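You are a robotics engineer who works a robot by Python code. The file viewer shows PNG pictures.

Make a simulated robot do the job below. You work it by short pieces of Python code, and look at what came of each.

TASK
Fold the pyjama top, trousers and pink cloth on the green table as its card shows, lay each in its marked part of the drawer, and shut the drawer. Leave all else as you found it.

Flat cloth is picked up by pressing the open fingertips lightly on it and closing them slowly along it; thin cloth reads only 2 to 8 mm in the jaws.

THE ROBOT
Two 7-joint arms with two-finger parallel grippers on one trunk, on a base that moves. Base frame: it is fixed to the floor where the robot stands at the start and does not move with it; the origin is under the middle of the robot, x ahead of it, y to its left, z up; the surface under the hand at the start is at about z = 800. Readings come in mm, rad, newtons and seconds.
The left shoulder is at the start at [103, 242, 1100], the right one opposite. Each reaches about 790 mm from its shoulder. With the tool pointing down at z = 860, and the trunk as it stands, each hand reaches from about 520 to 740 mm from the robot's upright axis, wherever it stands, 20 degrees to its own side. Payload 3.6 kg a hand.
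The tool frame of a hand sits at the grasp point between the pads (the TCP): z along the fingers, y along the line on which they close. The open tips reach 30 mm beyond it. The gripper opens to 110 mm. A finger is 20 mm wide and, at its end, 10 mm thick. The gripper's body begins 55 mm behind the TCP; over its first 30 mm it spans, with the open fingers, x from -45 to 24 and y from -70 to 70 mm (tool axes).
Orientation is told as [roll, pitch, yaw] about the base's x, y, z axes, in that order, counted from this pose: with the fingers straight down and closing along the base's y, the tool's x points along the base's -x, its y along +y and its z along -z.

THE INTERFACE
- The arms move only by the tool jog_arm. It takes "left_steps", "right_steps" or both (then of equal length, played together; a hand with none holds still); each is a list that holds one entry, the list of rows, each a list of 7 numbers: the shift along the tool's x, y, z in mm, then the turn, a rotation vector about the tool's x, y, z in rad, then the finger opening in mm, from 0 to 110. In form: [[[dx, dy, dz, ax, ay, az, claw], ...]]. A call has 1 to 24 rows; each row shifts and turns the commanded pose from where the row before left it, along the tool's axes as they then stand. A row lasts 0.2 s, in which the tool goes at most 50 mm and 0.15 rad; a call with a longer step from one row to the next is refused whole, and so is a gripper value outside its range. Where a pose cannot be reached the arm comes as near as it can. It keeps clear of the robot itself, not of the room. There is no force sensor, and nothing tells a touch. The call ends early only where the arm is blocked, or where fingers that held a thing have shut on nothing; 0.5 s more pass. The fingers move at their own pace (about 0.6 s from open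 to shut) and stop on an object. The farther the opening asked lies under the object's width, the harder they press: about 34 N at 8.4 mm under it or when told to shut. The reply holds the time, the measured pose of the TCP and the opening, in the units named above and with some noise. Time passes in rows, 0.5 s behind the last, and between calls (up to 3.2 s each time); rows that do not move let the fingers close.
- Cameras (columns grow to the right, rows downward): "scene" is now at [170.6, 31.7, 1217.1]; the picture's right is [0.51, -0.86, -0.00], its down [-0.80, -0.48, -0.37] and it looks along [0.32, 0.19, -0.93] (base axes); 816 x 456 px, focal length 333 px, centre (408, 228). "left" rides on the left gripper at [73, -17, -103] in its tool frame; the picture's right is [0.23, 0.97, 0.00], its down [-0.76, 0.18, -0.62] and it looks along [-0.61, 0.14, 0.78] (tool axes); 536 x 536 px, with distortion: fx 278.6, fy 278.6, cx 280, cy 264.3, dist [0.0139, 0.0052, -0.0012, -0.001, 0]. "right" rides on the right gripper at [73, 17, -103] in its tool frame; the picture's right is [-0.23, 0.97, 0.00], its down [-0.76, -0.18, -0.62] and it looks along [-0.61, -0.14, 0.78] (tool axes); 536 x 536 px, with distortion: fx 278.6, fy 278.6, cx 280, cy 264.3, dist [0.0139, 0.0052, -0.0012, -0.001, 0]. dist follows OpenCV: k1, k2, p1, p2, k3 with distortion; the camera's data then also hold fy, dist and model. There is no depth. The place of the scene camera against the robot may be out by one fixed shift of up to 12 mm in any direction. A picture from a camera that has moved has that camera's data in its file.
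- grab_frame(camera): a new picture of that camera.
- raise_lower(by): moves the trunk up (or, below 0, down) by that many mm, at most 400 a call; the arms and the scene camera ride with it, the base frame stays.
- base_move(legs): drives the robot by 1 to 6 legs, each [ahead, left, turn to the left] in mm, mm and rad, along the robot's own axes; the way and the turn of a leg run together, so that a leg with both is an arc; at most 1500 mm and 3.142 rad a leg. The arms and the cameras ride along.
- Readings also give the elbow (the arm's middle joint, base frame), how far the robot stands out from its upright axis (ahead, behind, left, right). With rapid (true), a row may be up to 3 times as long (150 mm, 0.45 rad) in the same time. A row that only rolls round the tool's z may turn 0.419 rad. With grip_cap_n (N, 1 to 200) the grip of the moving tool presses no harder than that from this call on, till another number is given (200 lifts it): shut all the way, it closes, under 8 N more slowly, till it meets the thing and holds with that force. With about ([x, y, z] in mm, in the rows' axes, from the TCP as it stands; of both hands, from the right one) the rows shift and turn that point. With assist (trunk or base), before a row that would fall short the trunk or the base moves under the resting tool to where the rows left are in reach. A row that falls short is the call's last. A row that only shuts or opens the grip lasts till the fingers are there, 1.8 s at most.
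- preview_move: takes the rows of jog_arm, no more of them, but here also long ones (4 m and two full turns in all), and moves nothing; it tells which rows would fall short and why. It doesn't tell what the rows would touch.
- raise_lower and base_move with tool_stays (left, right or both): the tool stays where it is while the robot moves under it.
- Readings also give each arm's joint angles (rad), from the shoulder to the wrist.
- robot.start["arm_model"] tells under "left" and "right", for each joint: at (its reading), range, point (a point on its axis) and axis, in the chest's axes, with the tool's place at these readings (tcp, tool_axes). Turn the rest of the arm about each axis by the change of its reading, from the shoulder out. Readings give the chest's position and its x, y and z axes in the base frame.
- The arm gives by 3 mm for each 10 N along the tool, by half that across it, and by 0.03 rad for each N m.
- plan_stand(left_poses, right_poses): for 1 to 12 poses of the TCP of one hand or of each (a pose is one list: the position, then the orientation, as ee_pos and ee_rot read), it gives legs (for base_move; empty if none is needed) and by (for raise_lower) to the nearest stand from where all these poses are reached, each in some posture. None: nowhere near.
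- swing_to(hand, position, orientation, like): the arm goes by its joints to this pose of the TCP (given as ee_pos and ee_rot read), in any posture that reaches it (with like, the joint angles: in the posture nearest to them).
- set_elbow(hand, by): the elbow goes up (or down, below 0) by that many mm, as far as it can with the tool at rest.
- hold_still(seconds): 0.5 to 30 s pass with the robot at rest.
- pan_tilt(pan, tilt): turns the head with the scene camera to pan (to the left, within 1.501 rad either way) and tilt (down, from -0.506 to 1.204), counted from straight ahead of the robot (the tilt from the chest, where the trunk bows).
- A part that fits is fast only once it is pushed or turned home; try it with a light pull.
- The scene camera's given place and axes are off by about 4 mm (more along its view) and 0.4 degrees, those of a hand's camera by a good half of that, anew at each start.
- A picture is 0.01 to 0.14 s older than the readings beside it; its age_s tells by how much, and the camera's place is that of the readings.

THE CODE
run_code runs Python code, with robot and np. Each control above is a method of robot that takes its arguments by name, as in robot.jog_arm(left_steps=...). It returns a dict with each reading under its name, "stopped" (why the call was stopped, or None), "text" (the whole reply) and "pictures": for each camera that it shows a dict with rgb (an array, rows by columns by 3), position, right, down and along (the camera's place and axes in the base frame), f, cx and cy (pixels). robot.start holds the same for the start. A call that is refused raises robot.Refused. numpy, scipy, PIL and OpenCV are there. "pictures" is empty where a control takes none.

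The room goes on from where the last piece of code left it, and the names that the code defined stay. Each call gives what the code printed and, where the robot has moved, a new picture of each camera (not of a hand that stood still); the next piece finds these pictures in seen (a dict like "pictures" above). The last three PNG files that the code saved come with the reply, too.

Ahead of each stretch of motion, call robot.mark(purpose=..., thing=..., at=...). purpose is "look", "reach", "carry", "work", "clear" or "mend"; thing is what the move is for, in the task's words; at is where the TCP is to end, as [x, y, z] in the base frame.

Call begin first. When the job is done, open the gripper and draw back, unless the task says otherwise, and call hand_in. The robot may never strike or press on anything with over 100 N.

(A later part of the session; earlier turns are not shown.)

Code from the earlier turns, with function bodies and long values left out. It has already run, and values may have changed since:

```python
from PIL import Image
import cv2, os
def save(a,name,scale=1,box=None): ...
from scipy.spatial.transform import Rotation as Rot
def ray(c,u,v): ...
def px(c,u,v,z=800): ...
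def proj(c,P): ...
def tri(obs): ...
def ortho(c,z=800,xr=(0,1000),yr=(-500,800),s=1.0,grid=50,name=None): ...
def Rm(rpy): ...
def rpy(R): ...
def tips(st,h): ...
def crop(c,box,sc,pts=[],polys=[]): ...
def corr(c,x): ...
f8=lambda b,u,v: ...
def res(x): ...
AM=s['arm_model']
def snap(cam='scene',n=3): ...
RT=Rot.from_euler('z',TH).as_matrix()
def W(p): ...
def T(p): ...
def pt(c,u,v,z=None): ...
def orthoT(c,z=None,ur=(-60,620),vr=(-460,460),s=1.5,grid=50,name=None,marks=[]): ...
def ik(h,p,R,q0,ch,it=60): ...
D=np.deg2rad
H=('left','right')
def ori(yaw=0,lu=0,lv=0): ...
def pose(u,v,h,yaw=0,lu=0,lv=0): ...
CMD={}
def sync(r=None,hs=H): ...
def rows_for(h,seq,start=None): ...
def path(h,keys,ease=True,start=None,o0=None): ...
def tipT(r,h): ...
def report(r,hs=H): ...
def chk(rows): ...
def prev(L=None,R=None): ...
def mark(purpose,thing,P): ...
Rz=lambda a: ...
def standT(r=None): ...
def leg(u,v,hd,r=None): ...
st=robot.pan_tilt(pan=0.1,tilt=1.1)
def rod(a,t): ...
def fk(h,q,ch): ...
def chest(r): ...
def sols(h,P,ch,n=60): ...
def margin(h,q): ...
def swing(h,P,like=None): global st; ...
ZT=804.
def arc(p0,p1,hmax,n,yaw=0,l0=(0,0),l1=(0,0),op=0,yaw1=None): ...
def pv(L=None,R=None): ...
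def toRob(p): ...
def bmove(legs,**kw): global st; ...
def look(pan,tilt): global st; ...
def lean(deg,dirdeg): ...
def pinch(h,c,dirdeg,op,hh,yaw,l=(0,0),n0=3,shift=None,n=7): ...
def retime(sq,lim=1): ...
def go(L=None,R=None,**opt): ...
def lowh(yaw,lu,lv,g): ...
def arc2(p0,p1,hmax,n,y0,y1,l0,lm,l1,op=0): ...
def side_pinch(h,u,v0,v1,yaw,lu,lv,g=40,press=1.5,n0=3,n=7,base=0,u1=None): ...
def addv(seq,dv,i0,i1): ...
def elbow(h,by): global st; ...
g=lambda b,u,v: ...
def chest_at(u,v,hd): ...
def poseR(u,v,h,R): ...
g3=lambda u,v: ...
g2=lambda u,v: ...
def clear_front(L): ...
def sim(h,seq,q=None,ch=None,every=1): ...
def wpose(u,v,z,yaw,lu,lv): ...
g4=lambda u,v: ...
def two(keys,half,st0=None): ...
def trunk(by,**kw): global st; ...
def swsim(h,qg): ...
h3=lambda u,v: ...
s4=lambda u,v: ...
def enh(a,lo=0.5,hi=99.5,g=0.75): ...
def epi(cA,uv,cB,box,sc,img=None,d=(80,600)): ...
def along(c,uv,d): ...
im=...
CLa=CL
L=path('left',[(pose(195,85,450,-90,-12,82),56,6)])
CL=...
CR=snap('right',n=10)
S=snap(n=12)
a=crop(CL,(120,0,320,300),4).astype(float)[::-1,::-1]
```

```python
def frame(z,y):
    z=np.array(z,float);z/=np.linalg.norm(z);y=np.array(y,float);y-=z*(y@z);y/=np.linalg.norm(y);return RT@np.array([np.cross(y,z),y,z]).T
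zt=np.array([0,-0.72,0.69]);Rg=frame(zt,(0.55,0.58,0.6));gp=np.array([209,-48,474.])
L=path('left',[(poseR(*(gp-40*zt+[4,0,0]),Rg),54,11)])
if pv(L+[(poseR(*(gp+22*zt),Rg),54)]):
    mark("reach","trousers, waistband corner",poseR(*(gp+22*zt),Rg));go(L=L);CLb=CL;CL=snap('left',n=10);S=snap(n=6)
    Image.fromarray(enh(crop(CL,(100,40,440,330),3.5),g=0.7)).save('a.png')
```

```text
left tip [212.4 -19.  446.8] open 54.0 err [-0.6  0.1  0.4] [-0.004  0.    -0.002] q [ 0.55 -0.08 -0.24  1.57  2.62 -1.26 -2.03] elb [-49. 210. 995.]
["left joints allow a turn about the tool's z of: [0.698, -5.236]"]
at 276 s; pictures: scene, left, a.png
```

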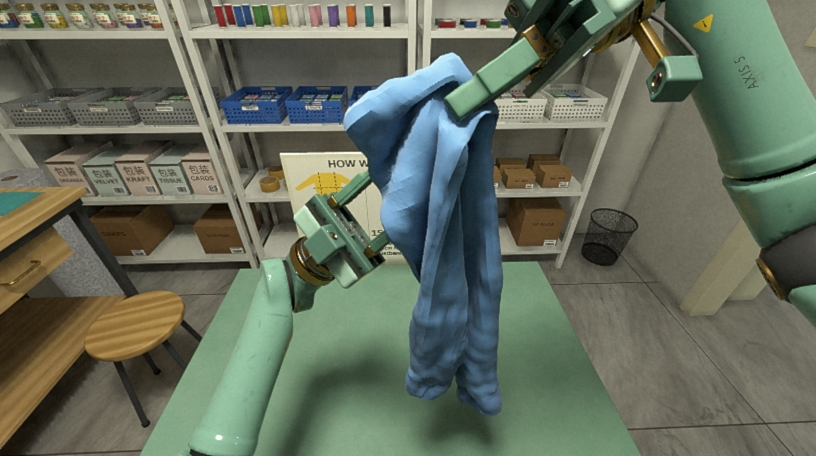

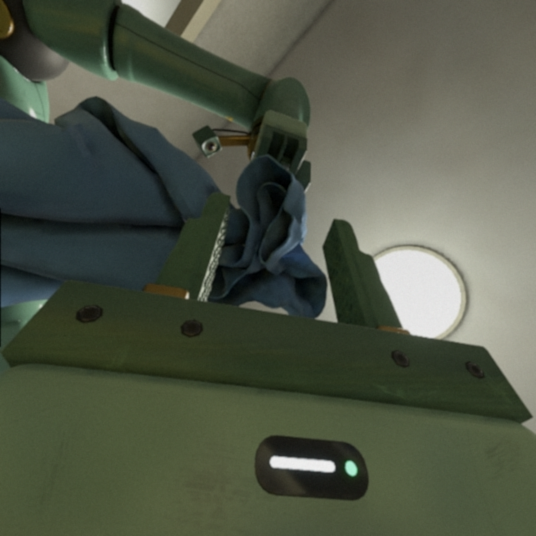

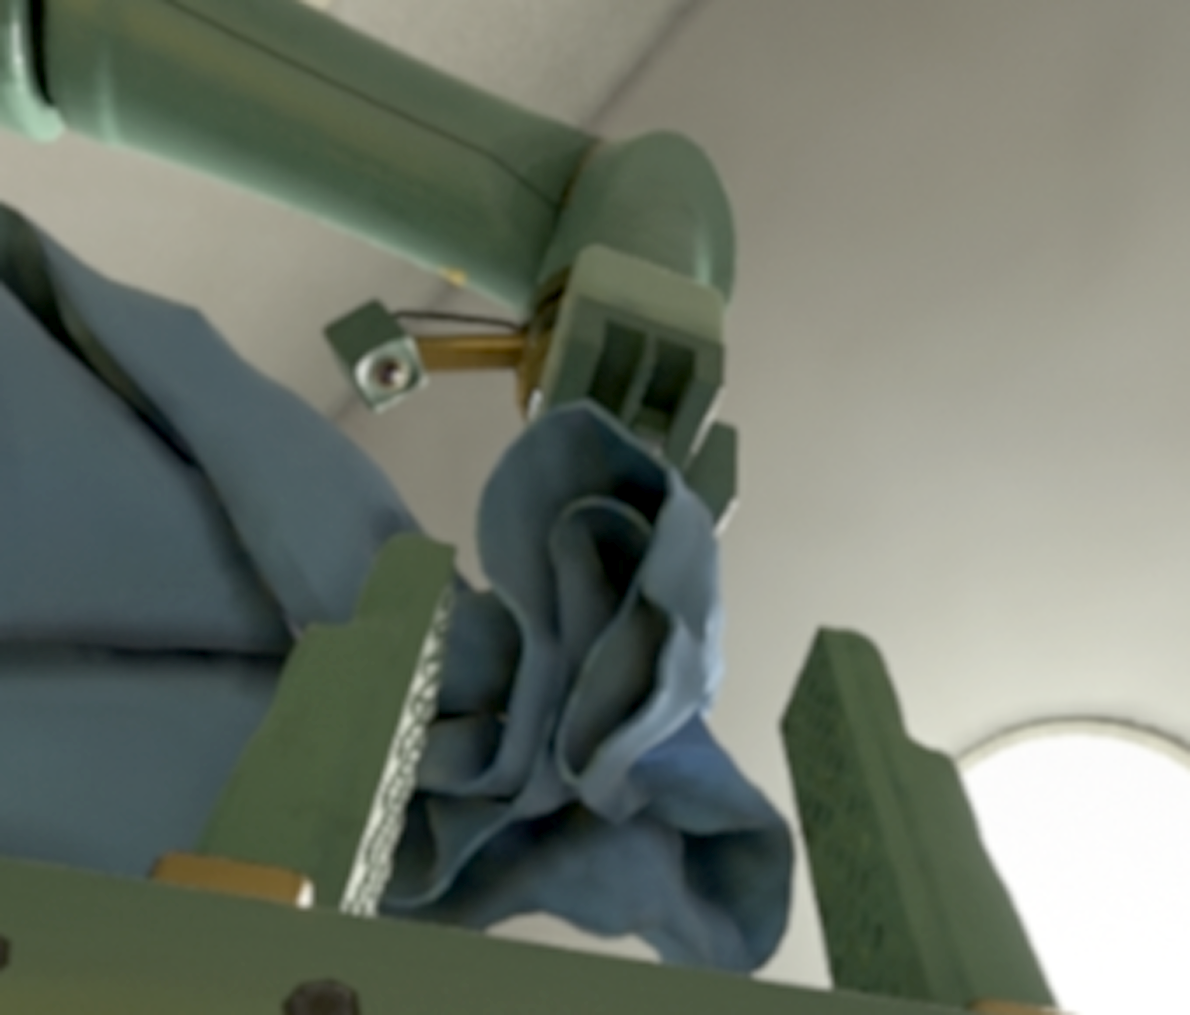

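```python
import inspect
cs=snap('scene',3); cl=snap('left',3); cr=snap('right',3)
from PIL import Image
Image.fromarray(cs['rgb'].astype(np.uint8)).resize((1632,912),Image.LANCZOS).save('s.png')
Image.fromarray(cl['rgb'].astype(np.uint8)).resize((1072,1072),Image.LANCZOS).save('l.png')
Image.fromarray(cr['rgb'].astype(np.uint8)).resize((1072,1072),Image.LANCZOS).save('r.png')
```

```text
at 276 s; pictures: s.png, l.png, r.png
```

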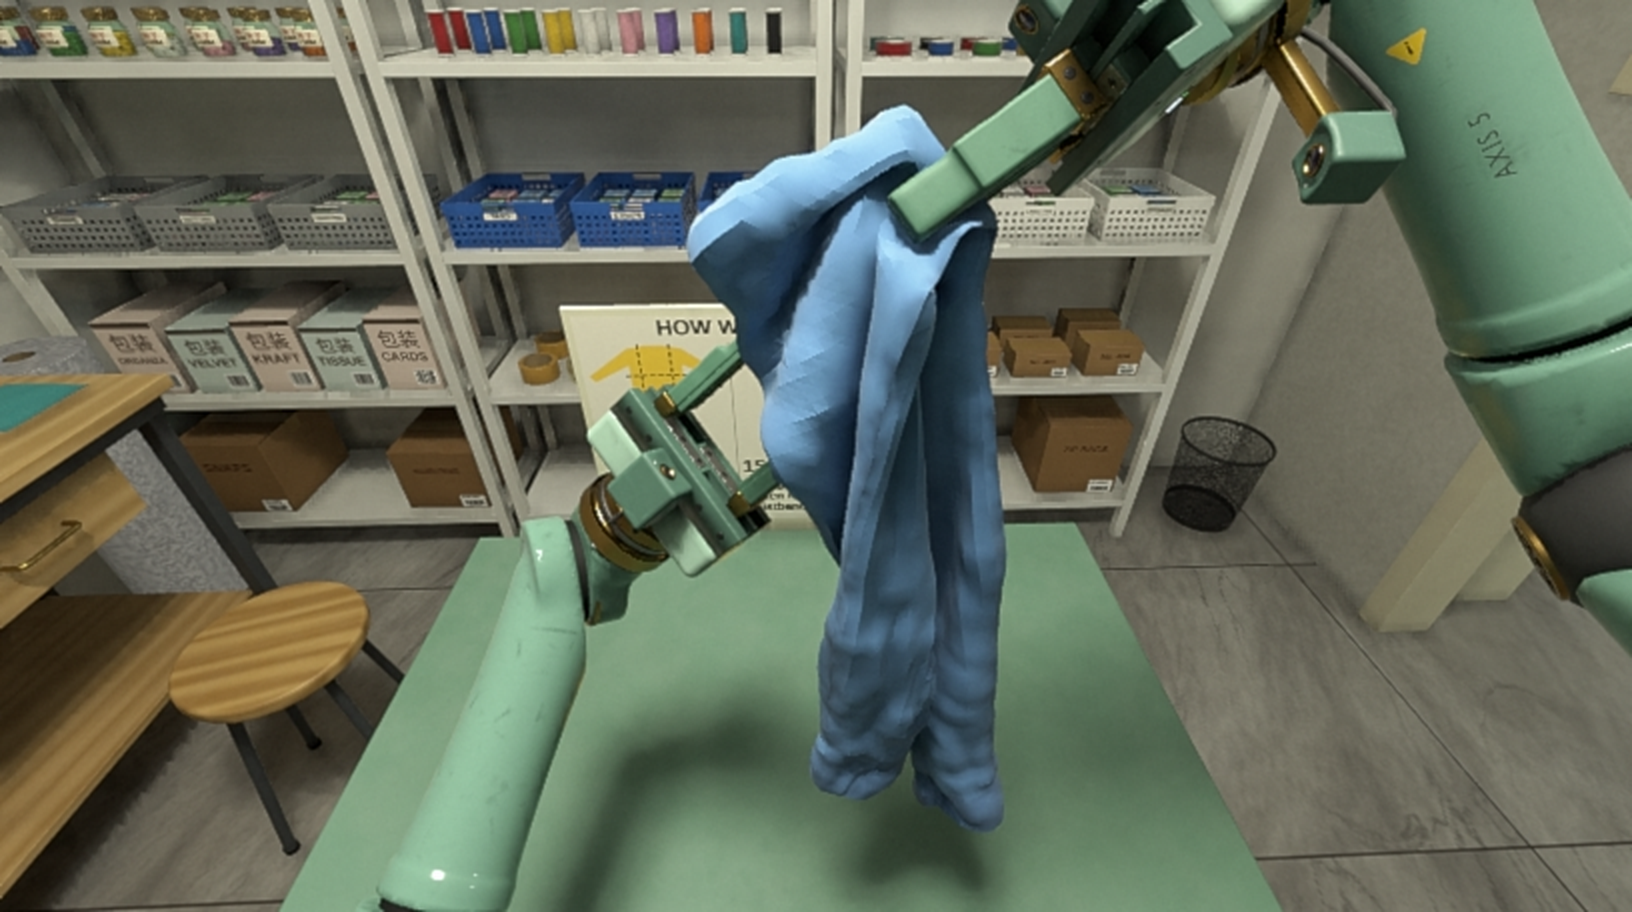

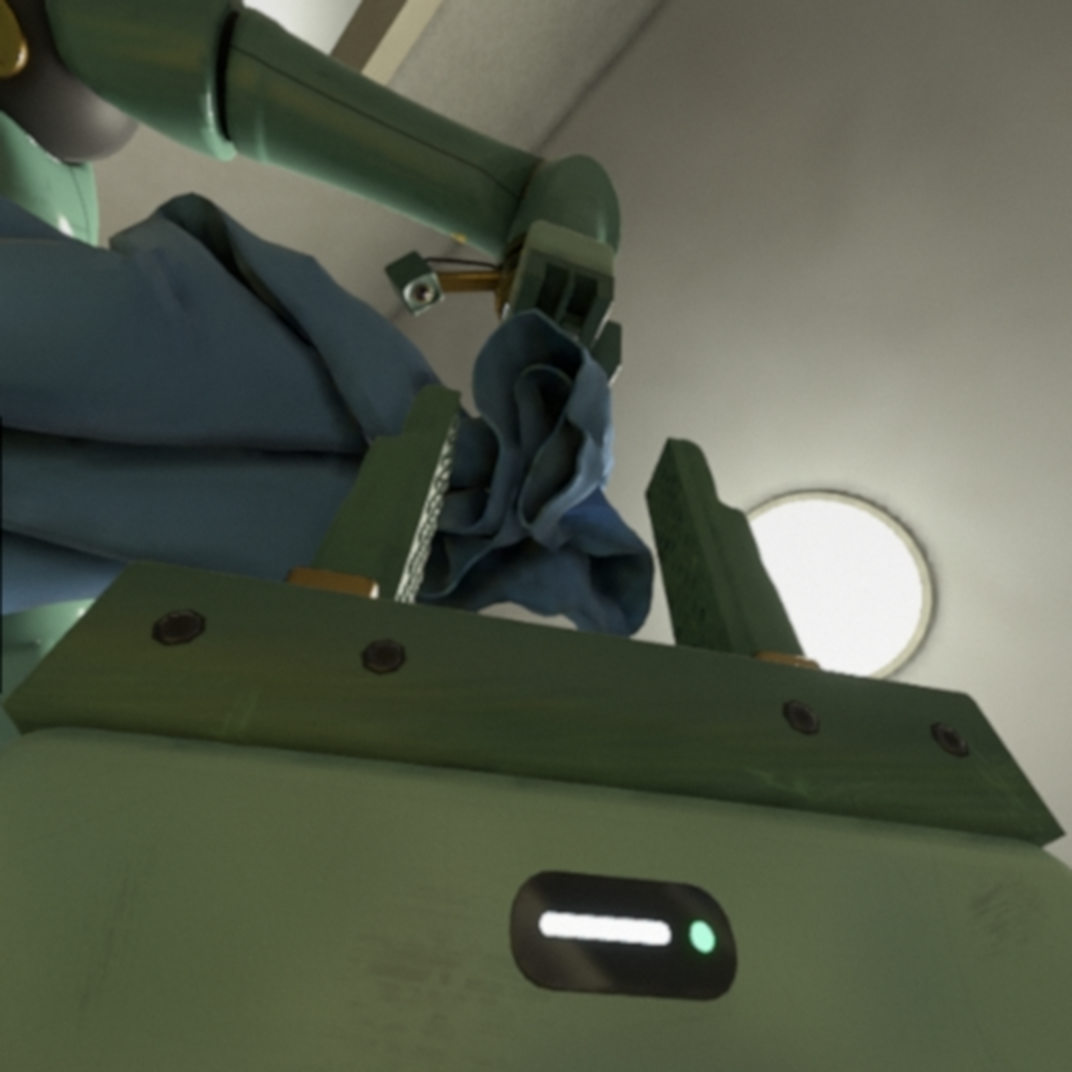

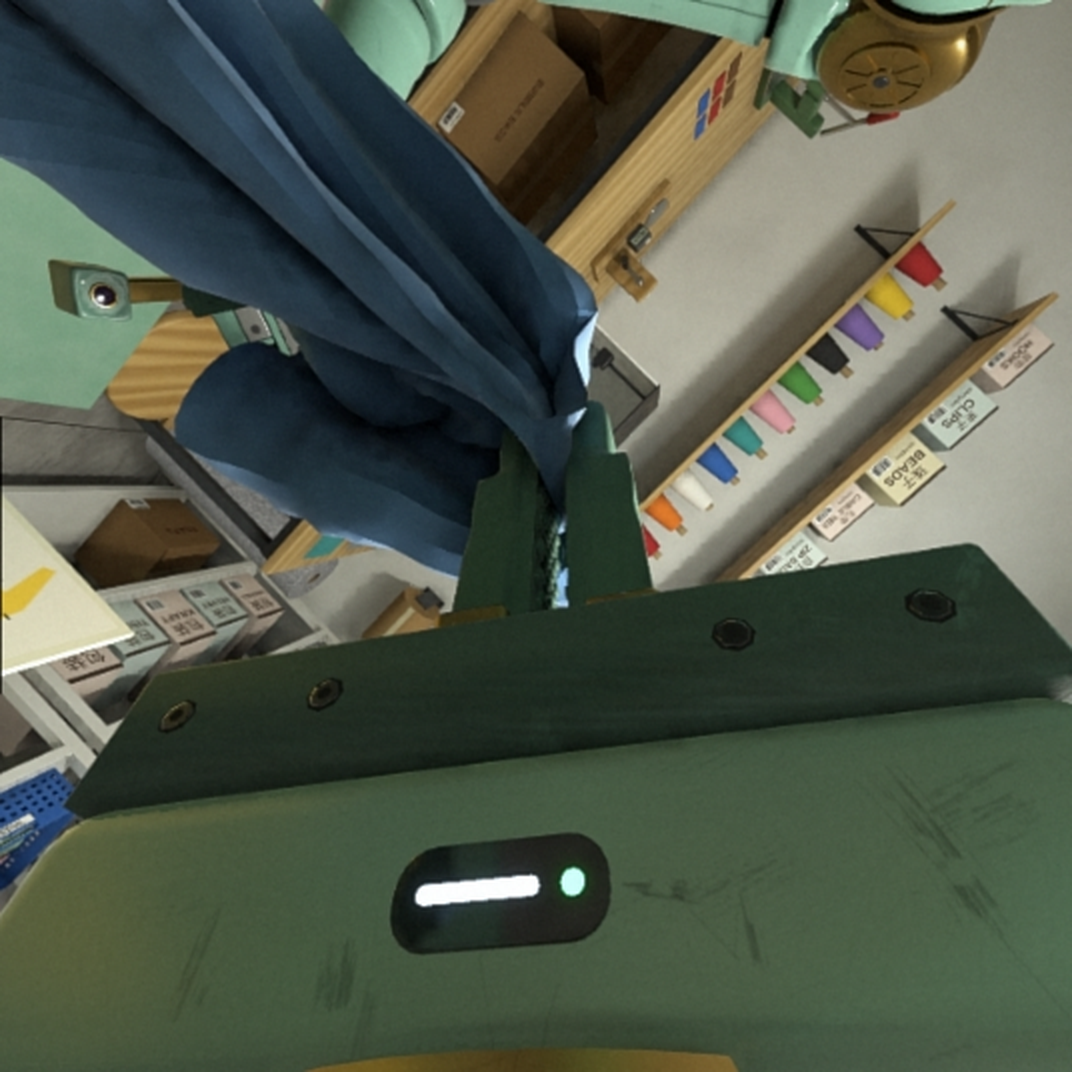

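```python
zt=np.array([0,-0.72,0.69]);zt/=np.linalg.norm(zt)
Rg=frame(zt,(0.55,0.58,0.6))
print(RT.T@Rg)
def fing(P,op):
    p,R=P;out=[]
    for s in(-1,1):
        out.append(np.array([p+R@np.array([x,s*op/2,z]) for x,z in((-10,-10),(-10,30),(10,30),(10,-10))]))
    return out
def Wp(u,v,h): return W([u,v,ZT+h])
gp=np.array([209,-48,474.])
P=poseR(*(gp+22*zt),Rg)
a=crop(cl,(180,120,360,340),5,pts=[Wp(217,-55,477),Wp(*gp)],polys=fing(P,54))
save(enh(a),'l.png')
c0=np.array([217,-55,477.])
print((RT.T@Rg).T@(c0-np.array([212,-19,447])))
print(st['left_ee_pos'],tipT(st,'left'))
```

```text
[[ 8.34962833e-01  5.50306339e-01 -8.90424994e-18]
 [-3.80759908e-01  5.77715262e-01 -7.21988205e-01]
 [-3.97314686e-01  6.02833317e-01  6.91905363e-01]]
[5.96273025e+00 3.87817697e-02 4.67487363e+01]
[475.9, 196.0, 1230.0] [212.35927829 -18.97151833 446.84576817]
at 276 s; pictures: l.png
```

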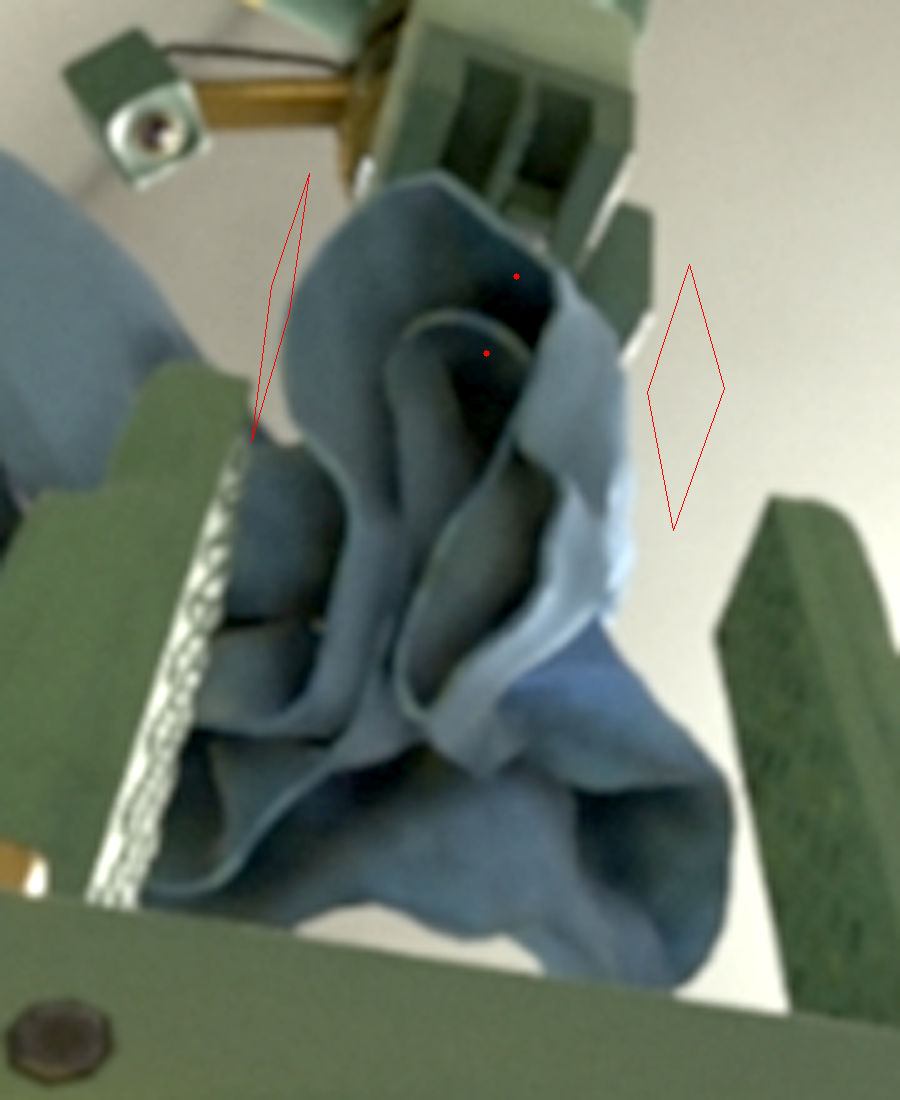

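```python
for k,v in list(globals().items()):
    if isinstance(v,dict) and 'rgb' in v and 'position' in v:
        print(k,np.asarray(v['rgb']).shape,T(np.array(v['position'])).round()-[0,0,ZT],(np.array(v['along'])@RT).round(2))
```

```text
S1 (456, 816, 3) [ -80. -103.  457.] [ 0.76  0.22 -0.61]
S2 (456, 816, 3) [-113. -192.  433.] [ 0.44 -0.43 -0.79]
c1 (456, 816, 3) [ -80. -111.  455.] [ 0.76  0.22 -0.61]
S3 (456, 816, 3) [-143.  -63.  429.] [ 0.19  0.54 -0.82]
S (456, 816, 3) [-115.  -13.  620.] [ 0.81 -0.04 -0.59]
CR (536, 536, 3) [ 140. -210.  567.] [ 0.17  0.98 -0.04]
CL (536, 536, 3) [263.  39. 315.] [-0.43 -0.25  0.87]
CR2 (536, 536, 3) [149. 395. 176.] [ 0.61 -0.14 -0.78]
Sx (456, 816, 3) [-129.  196.  419.] [ 0.42  0.16 -0.89]
Sa (456, 816, 3) [-51. -61. 426.] [ 0.53 -0.08 -0.85]
SD (456, 816, 3) [-315. -120.  425.] [ 0.52  0.13 -0.85]
CLa (536, 536, 3) [131. 295. 292.] [ 0.14 -0.88  0.46]
CLb (536, 536, 3) [167. 224. 392.] [ 0.18 -0.83  0.52]
cs (456, 816, 3) [-115.  -13.  620.] [ 0.81 -0.04 -0.59]
cl (536, 536, 3) [263.  39. 315.] [-0.43 -0.25  0.87]
cr (536, 536, 3) [ 140. -210.  567.] [ 0.17  0.98 -0.04]
at 276 s; pictures: none, as the robot has not moved
```

```python
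def box_around(c,P,r):
    q=proj(c,P);x=int(np.clip(q[0]-r,0,c['rgb'].shape[1]-2*r));y=int(np.clip(q[1]-r,0,c['rgb'].shape[0]-2*r));return (x,y,x+2*r,y+2*r)
P0=Wp(195,-20,480)
ims=[]
for c,r in((CLb,75),(CLa,75)):
    b=box_around(c,P0,r);print(b)
    a=enh(crop(c,b,6))
    a=epi(cl,(264,264),c,b,6,img=np.ascontiguousarray(a),d=(120,260))
    a=epi(cl,(267,155),c,b,6,img=a,d=(120,260))
    ims.append(a)
save(np.hstack(ims),'a.png')
b=(60,140,300,320)
a=np.ascontiguousarray(enh(crop(cr,b,5),g=0.55))
a=epi(cl,(267,155),cr,b,5,img=a,d=(120,260));a=epi(cl,(264,264),cr,b,5,img=a,d=(120,260))
save(a,'b.png')
```

```text
(186, 128, 336, 278)
(210, 206, 360, 356)
at 276 s; pictures: a.png, b.png
```

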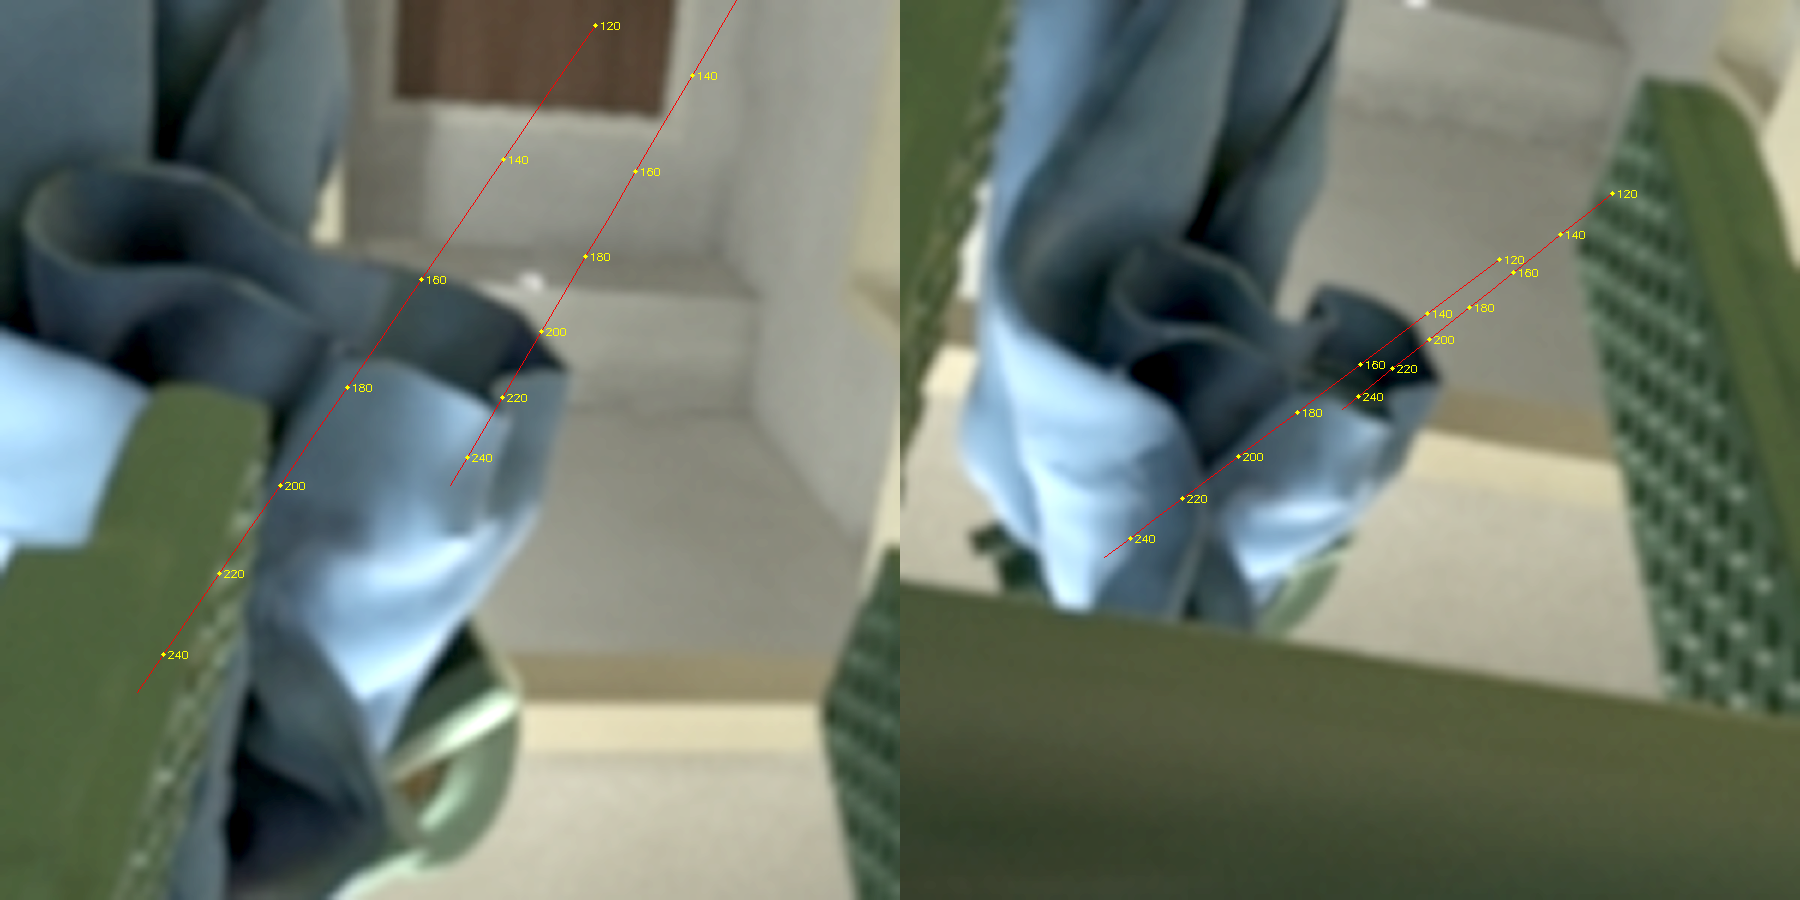

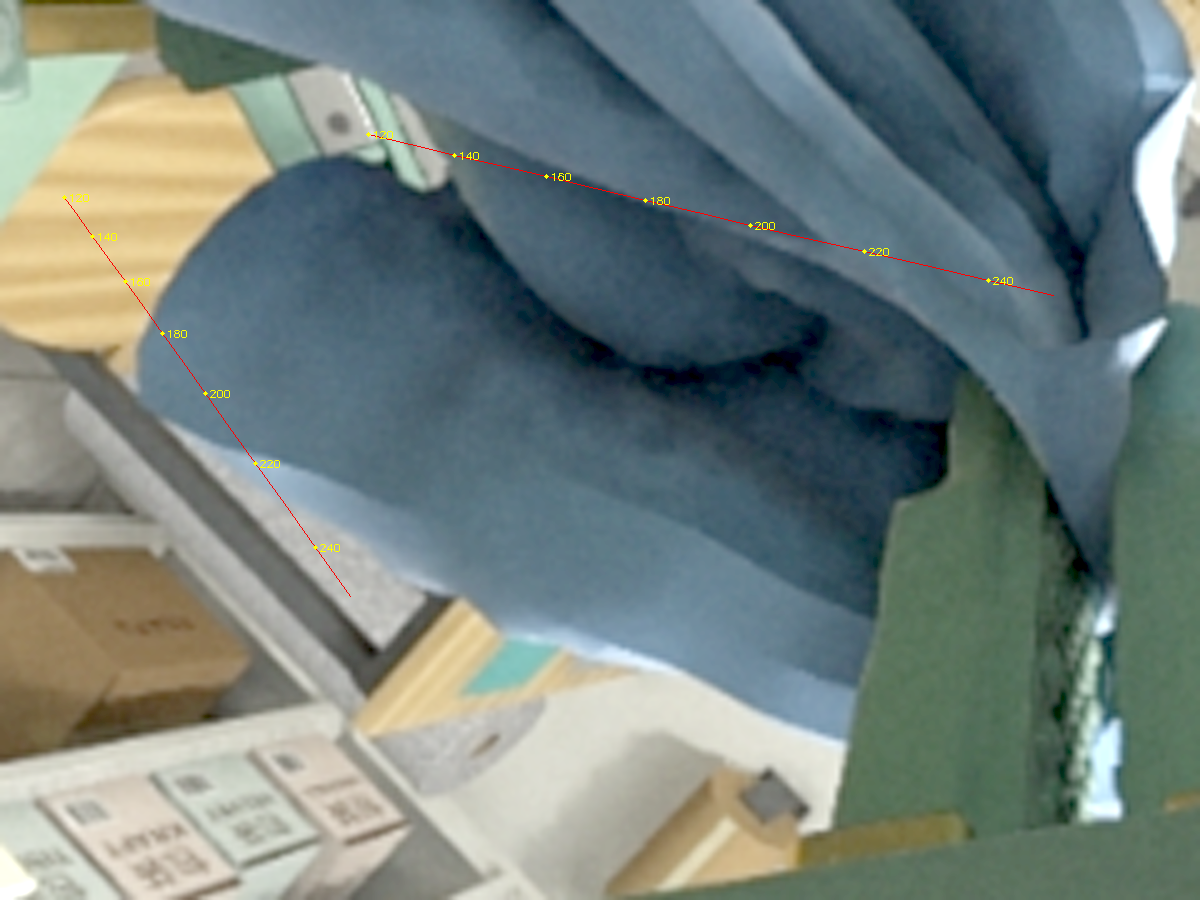

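```python
def toolc(P,h='left'):
    p=np.array(st[h+'_ee_pos']);R=Rm(st[h+'_ee_rot']);return (R.T@(P-p)).round(1)
def onray(c,uv,d): r=ray(c,*uv);return np.array(c['position'])+r/np.linalg.norm(r)*d
for nm,xy,d in(('outer top',(430,175),195),('outer left',(285,340),180),('neck',(350,520),180),('outer right',(555,270),205),('inner top',(450,315),192),('inner left',(390,380),185),('kink',(520,450),198),('hook out',(560,500),190),('hook tip',(420,720),175),('far right',(635,500),225)):
    uv=(180+xy[0]/5-.5,120+xy[1]/5-.5);P=onray(cl,uv,d)
    print(nm,toolc(P),(T(P)-[0,0,ZT]).round())
print('right tip',toolc(Wp(149,-59,545)))
```

```text
outer top [ 13.9 -13.5  83.1] [216. -70. 470.]
outer left [ -2.5 -27.5  60.6] [195. -56. 453.]
neck [-20.4 -15.8  51.6] [187. -36. 460.]
outer right [ 3.5  6.1 88.8] [219. -59. 490.]
inner top [-0.4 -7.6 74.6] [208. -55. 473.]
inner left [ -6.6 -13.9  64.5] [199. -49. 465.]
kink [-16.5   5.7  72.7] [202. -40. 486.]
hook out [-17.2  11.3  62.3] [204. -29. 483.]
hook tip [-36.2  -2.8  33.9] [181. -10. 462.]
far right [-30.5  28.1  92.1] [202. -36. 519.]
right tip [-76.3   0.8 127.1]
at 276 s; pictures: none, as the robot has not moved
```

```python
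p0,R0=CMD['left']
Rn=R0@Rot.from_rotvec([0,-D(22),0]).as_matrix()
print(R0.T@Rn[:,2])
e=p0+R0@np.array([-3,-8,72.])
Pg=(e+22*Rn[:,2]-30*Rn[:,2],Rn);Pp=(e-14*Rn[:,2]-30*Rn[:,2],Rn)
L=path('left',[(Pp,62,4),(Pg,62,4)])
if pv(L=L):
    mark('reach','trousers',Pg);go(L=L)
cl=snap('left',3);cr=snap('right',2);cs=snap('scene',2)
save(enh(crop(cl,(160,120,400,340),4)),'l.png')
```

```text
[-3.74606593e-01 -5.88621461e-17  9.27183855e-01]
left tip [200.  -46.6 434.9] open 62.9 err [ 0.1  0.9 -1.9] [-1.309 -2.372 -0.792] q [ 0.76 -0.33 -0.15  1.19  2.85 -1.72 -2.01] elb [  -7.  136. 1049.]
["left joints allow a turn about the tool's z of: [0.0, -5.061]"]
at 279 s; pictures: scene, left, l.png
```

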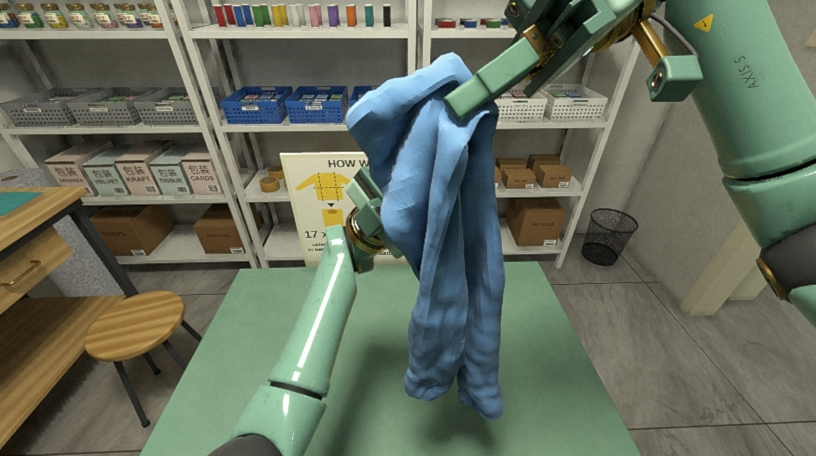

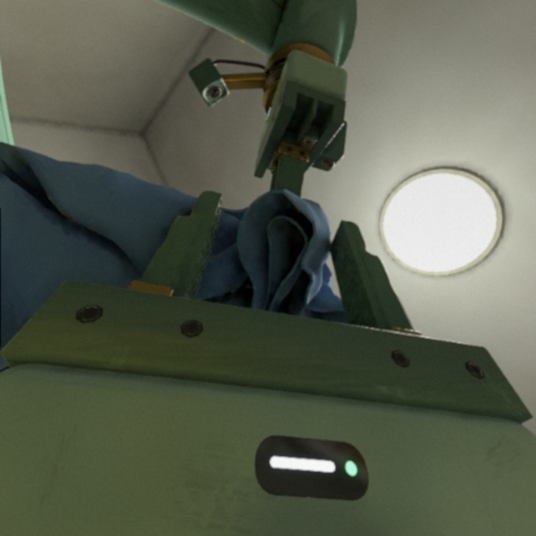

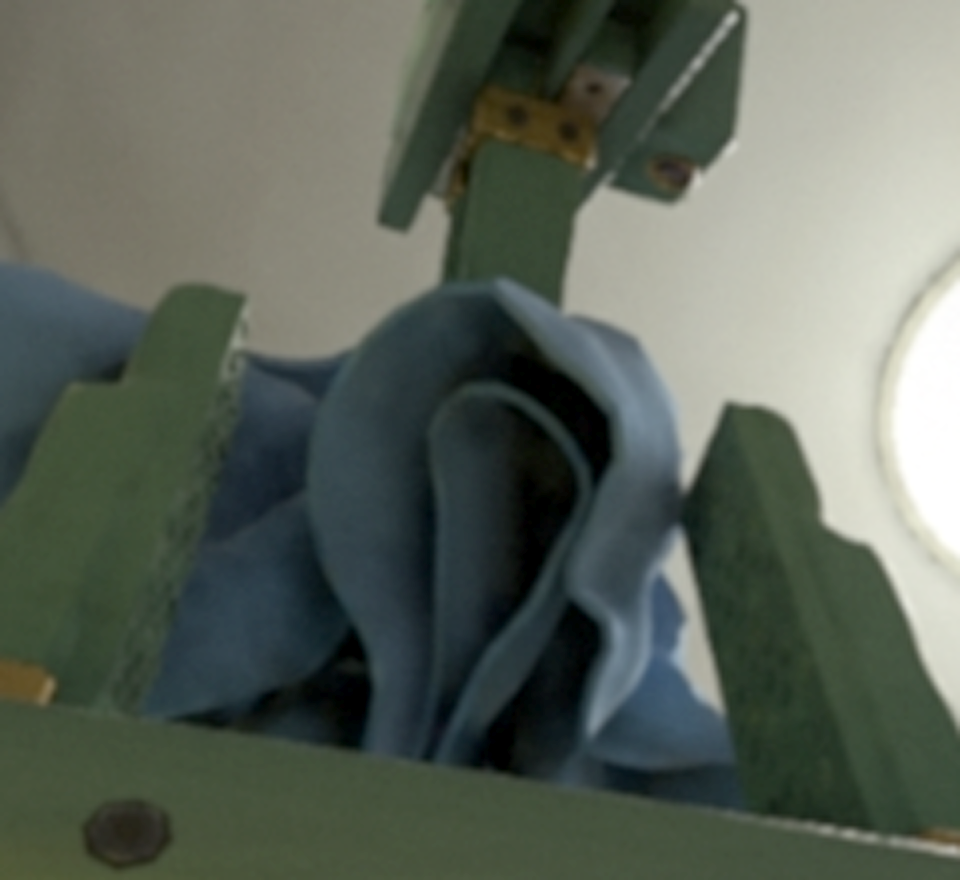

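```python
print(st['left_ee_rot'],st['left_ee_pos'])
print(Rm(st['left_ee_rot']).round(3));print(CMD['left'][1].round(3))
Rc=np.array([cl['right'],cl['down'],cl['along']]).T@np.linalg.inv(np.array([[0.23,0.97,0],[-0.76,0.18,-0.62],[-0.61,0.14,0.78]]).T)
print(Rc.round(3))
print(st['text'])
```

```text
[2.487, -0.136, 2.651] [480.8, 145.6, 1267.6]
[[-0.956  0.023 -0.292]
 [ 0.026  1.    -0.007]
 [ 0.291 -0.014 -0.956]]
[[ 0.868  0.445 -0.219]
 [-0.484  0.662 -0.572]
 [-0.109  0.603  0.79 ]]
[[ 0.874  0.445 -0.189]
 [-0.465  0.666 -0.589]
 [-0.132  0.605  0.79 ]]
time: 278.2
left_ee_pos: [480.8, 145.6, 1267.6]
left_ee_rot: [2.487, -0.136, 2.651]
left_opening: 62.9
left_joint angles: [0.764, -0.33, -0.15, 1.19, 2.847, -1.723, -2.014]
left_elbow: [237.1, 290.1, 1048.9]
right_ee_pos: [437.4, 100.9, 1362.8]
right_ee_rot: [0.882, -0.74, 1.03]
right_opening: 4.8
right_joint angles: [1.517, 0.506, -0.654, 1.555, 2.866, -1.969, 0.735]
right_elbow: [400.0, -203.8, 1243.0]
left joints allow a turn about the tool's z of: [0.0, -5.061]
trunk travel left (down, up): [-376.0, 387.0]
robot x, y, heading: [7.9, 109.3, 0.171]
stands out: [590.0, 290.0, 310.0, 460.0]
chest position: [38.6, 116.4, 1262.1]
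chest axes: [[0.9814, 0.17, -0.0889], [-0.1707, 0.9853, 0.0002], [0.0876, 0.015, 0.996]]
head pan, tilt: [-0.051, 0.621]
at 279 s; pictures: none, as the robot has not moved
```

```python
R0=np.diag([-1.,1,-1])
import types,builtins,dis
def gl(code):
    s={i.argval for i in dis.get_instructions(code) if i.opname=='LOAD_GLOBAL'}
    for c_ in code.co_consts:
        if isinstance(c_,types.CodeType): s|=gl(c_)
    return s
used=set()
for k_,v_ in list(globals().items()):
    if isinstance(v_,types.FunctionType) and v_.__globals__ is globals():
        used|={n for n in gl(v_.__code__) if n in globals() and not callable(globals()[n]) and not isinstance(globals()[n],types.ModuleType)}
print(sorted(used))
report(st)
pL,RL=CMD['left']
Pg2=(pL+RL@np.array([-2,1,5.]),RL)
mark('reach','trousers',Pg2)
go(L=path('left',[(Pg2,35,2),(None,12,2),(None,0,1),(None,0,1)]))
cl=snap('left',3)
save(enh(crop(cl,(160,120,400,340),4)),'l.png')
```

```text
['AM', 'CAL', 'CMD', 'H', 'LOG', 'MA', 'OPEN', 'R0', 'RT', 'TH', 'TO', 'ZT', 'a', 'rng', 'robot', 'st', 'tabobs', 'tipobs', 'x', 'y']
left tip [200.  -64.3 487.2] open 62.9 err [ 0.1  0.9 -1.9] [0.019 0.019 0.017] q [ 0.76 -0.33 -0.15  1.19  2.85 -1.72 -2.01] elb [  -7.  136. 1049.]
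right tip [149.2 -59.8 544.7] open 4.8 err [-0.7  0.3 -0.3] [-0.001  0.003  0.002] q [ 1.52  0.51 -0.65  1.56  2.87 -1.97  0.74] elb [  70. -379. 1243.]
["left joints allow a turn about the tool's z of: [0.0, -5.061]"]
left tip [197.7 -64.4 491.9] open 4.8 err [ 0.2  1.6 -2. ] [0.02  0.021 0.019] q [ 0.76 -0.33 -0.15  1.22  2.83 -1.7  -2.01] elb [  -8.  134. 1048.]
["left joints allow a turn about the tool's z of: [0.0, -5.061]"]
at 282 s; pictures: scene, left, l.png
```

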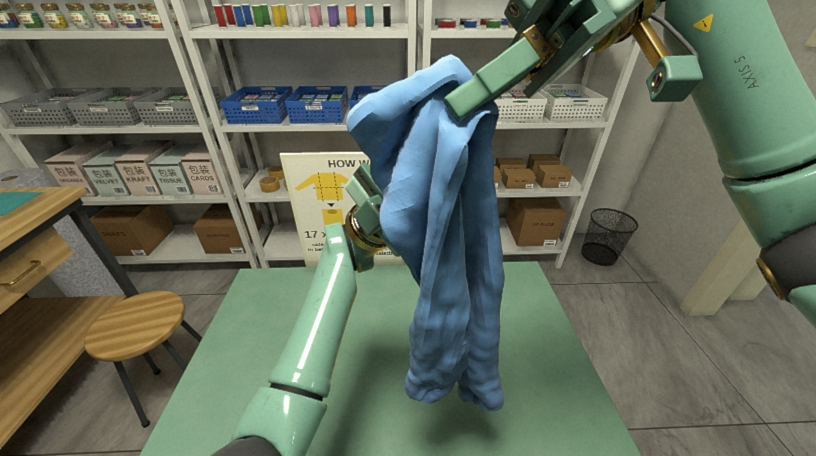

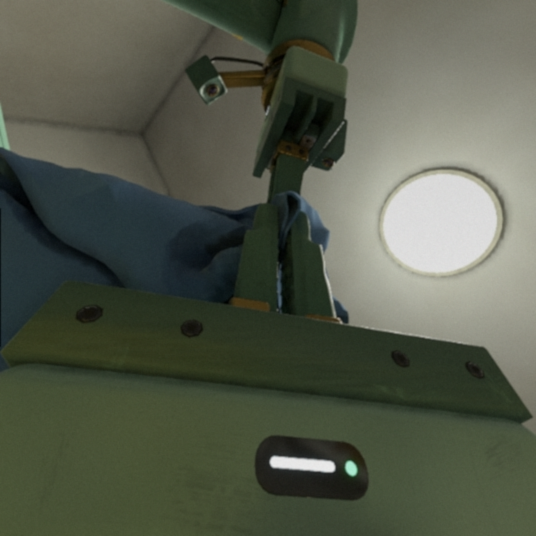

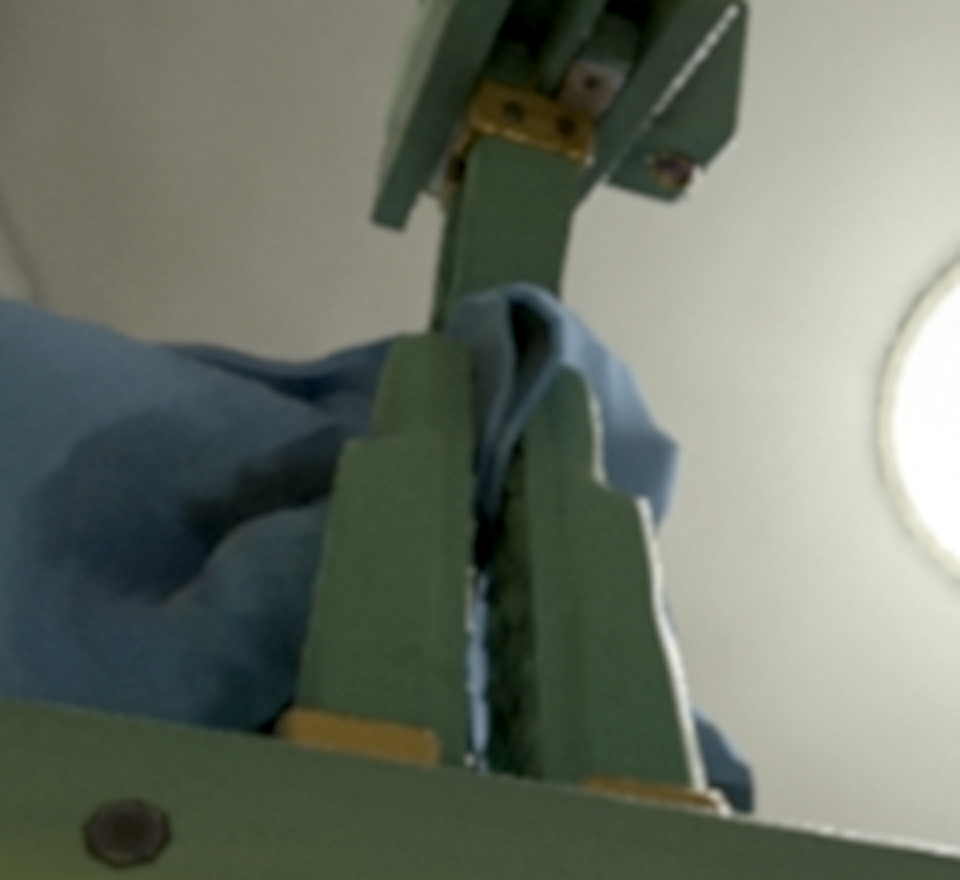

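```python
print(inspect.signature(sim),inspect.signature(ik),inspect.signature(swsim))
Rh=frame((-0.1,-1,0.05),(1,0,0.1))
Rmid=frame((-0.2,-0.85,0.5),(0.8,0.2,0.5))
Lend=pose(160,70,650,-90,0,32)
L=path('left',[(poseR(196,-40,500,Rmid),None,5),(poseR(185,0,530,Rh),None,6),(pose(170,45,600,-90,0,58),None,5),(Lend,None,5)])
Rr=CMD['right'][1]
Rsq=path('right',[(None,None,8),(None,30,2),(poseR(168,-115,565,Rr),50,4),(pose(165,-190,560,88,*lean(62,275)),50,7)])
print(pv(L=L,R=Rsq))
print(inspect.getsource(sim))
```

```text
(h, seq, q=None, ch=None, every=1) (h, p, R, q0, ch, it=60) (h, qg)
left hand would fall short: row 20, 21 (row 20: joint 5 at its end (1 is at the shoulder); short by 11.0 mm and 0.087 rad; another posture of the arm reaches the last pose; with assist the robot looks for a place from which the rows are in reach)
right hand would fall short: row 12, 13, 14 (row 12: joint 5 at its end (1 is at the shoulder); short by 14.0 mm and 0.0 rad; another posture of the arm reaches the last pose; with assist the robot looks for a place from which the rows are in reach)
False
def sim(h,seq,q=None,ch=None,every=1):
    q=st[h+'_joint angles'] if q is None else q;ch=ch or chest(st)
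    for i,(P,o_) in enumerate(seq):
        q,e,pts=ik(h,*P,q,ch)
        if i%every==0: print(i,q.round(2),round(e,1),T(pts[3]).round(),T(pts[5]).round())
at 282 s; pictures: scene
```

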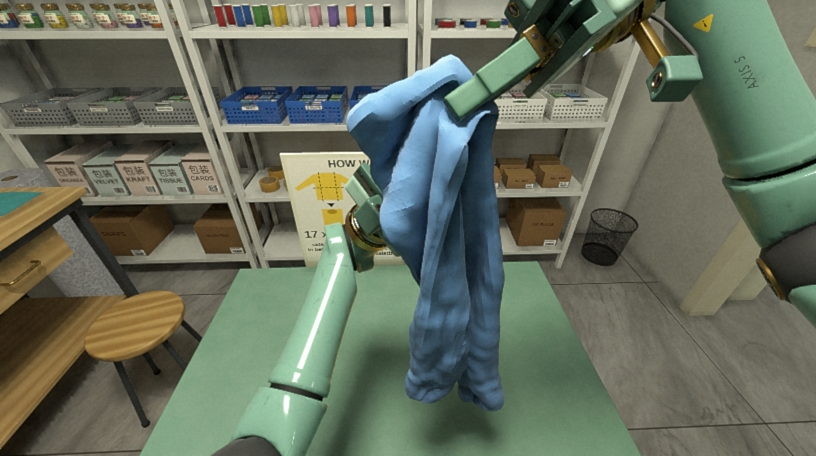

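```python
for h in H: print(h,[np.round(j['range'],2).tolist() for j in (AM[h]['joints'] if 'joints' in AM[h] else AM[h])] if True else '')
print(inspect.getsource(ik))
sim('left',L,every=2)
sim('right',Rsq[9:],every=2)
```

```text
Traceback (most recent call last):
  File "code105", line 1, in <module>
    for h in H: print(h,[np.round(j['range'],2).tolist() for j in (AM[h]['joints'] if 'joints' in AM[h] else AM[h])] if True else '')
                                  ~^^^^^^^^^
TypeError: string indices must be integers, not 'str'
at 282 s; pictures: none, as the robot has not moved
```

```python
print(AM['left'].keys());print(AM['left'].get('range'),AM['right'].get('range'))
sim('left',L,every=2)
sim('right',Rsq[9:],every=2)
```

```text
dict_keys(['at', 'range', 'point', 'axis', 'slides', 'tcp', 'tool_axes'])
[[-1.15192, 2.96706], [-0.40143, 2.56563], [-2.56563, 2.56563], [0.03491, 2.51327], [-2.86234, 2.86234], [-2.86234, 2.86234], [-3.00197, 3.00197]] [[-1.15192, 2.96706], [-0.40143, 2.56563], [-2.56563, 2.56563], [0.03491, 2.51327], [-2.86234, 2.86234], [-2.86234, 2.86234], [-3.00197, 3.00197]]
0 [ 0.76 -0.26 -0.21  1.28  2.81 -1.61 -1.93] 0.1 [  -4.  153. 1044.] [ 259.   71. 1133.]
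2 [ 0.79 -0.03 -0.39  1.45  2.78 -1.33 -1.79] 0.0 [   8.  220. 1039.] [ 247.  111. 1160.]
4 [ 0.88  0.19 -0.53  1.56  2.77 -1.16 -1.59] 0.0 [  24.  284. 1060.] [ 240.  146. 1195.]
6 [ 0.99  0.39 -0.67  1.68  2.76 -0.97 -1.38] 0.0 [  32.  342. 1095.] [ 225.  175. 1230.]
8 [ 1.15  0.56 -0.81  1.75  2.76 -0.89 -1.12] 0.0 [  37.  388. 1144.] [ 214.  199. 1274.]
10 [ 1.34  0.67 -0.92  1.77  2.76 -0.92 -0.79] 0.0 [  38.  416. 1196.] [ 207.  219. 1323.]
12 [ 1.65  0.76 -1.1   1.76  2.75 -1.03 -0.52] 0.1 [  30.  437. 1271.] [ 191.  234. 1400.]
14 [ 1.9   0.74 -1.17  1.66  2.77 -1.31 -0.19] 0.1 [  25.  431. 1331.] [ 176.  237. 1484.]
16 [ 2.01  0.64 -1.11  1.51  2.8  -1.68  0.1 ] 0.1 [  33.  404. 1364.] [ 167.  226. 1548.]
18 [ 1.93  0.4  -0.73  1.34  2.84 -2.32  0.59] 0.7 [  65.  343. 1361.] [ 163.  210. 1599.]
20 [ 2.13  0.44 -1.01  1.22  2.84 -2.24  0.44] 39.9 [  58.  331. 1387.] [ 163.  208. 1627.]
0 [ 1.47  0.45 -0.55  1.55  2.84 -2.06  0.82] 0.3 [  75. -364. 1230.] [ 216. -243. 1452.]
2 [ 1.47  0.47 -0.52  1.5   2.84 -2.1   0.82] 16.4 [  83. -336. 1211.] [ 225. -270. 1455.]
4 [ 1.47  0.55 -0.51  1.45  2.84 -2.1   0.77] 39.3 [  75. -360. 1215.] [ 232. -312. 1453.]
6 [ 1.46  0.62 -0.49  1.48  2.84 -2.1   0.63] 37.9 [  66. -380. 1214.] [ 220. -339. 1456.]
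8 [ 1.44  0.68 -0.45  1.51  2.84 -2.1   0.5 ] 34.2 [  57. -396. 1211.] [ 205. -362. 1457.]
10 [ 1.4   0.73 -0.4   1.56  2.84 -2.1   0.38] 28.3 [  48. -409. 1206.] [ 187. -381. 1458.]
at 282 s; pictures: none, as the robot has not moved
```

```python
def sols(h,P,ch=None,n=150,seed=0):
    ch=ch or chest(st);g=np.random.default_rng(seed);rg=np.array(AM[h]['range']);out=[]
    for i in range(n):
        q,e_,pts=ik(h,*P,g.uniform(rg[:,0],rg[:,1]),ch,it=80)
        if e_<1: out.append((q,T(pts[3])-[0,0,ZT]))
    return out
def show(h,P,ch=None,br=-1,n=150):
    s=sorted([x_ for x_ in sols(h,P,ch,n) if x_[0][5]*br>0],key=lambda x_:x_[1][2]);last=-1e9
    for q,el in s:
        if abs(el[2]-last)>25: print(q.round(2),el.round());last=el[2]
for P_ in (pose(160,70,650,-90,0,32),pose(200,70,640,-90,-25,20)):
    print('left');show('left',P_)
print('right');show('right',pose(165,-190,520,88,*lean(62,275)))
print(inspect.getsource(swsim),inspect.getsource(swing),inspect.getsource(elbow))
```

```text
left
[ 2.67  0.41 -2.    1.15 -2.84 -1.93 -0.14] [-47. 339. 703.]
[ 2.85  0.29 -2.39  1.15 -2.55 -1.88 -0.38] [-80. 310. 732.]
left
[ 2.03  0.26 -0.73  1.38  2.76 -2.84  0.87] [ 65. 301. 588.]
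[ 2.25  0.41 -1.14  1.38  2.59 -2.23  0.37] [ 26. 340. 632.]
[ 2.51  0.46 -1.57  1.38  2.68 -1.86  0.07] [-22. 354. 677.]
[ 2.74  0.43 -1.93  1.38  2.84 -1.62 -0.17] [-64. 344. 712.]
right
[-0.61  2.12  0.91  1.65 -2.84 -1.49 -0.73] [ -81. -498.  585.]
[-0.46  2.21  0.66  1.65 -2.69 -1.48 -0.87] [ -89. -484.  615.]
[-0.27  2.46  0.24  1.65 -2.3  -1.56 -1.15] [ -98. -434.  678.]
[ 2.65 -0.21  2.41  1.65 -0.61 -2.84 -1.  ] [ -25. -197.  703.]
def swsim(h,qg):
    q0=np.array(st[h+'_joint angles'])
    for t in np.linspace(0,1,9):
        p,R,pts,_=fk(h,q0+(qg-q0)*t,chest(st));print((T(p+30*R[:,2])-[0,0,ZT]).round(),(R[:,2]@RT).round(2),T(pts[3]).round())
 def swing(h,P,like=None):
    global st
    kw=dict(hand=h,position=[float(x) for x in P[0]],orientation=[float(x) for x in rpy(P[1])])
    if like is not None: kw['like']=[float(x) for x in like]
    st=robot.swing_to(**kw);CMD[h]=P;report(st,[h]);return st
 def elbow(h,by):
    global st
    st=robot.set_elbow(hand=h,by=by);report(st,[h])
at 282 s; pictures: none, as the robot has not moved
```

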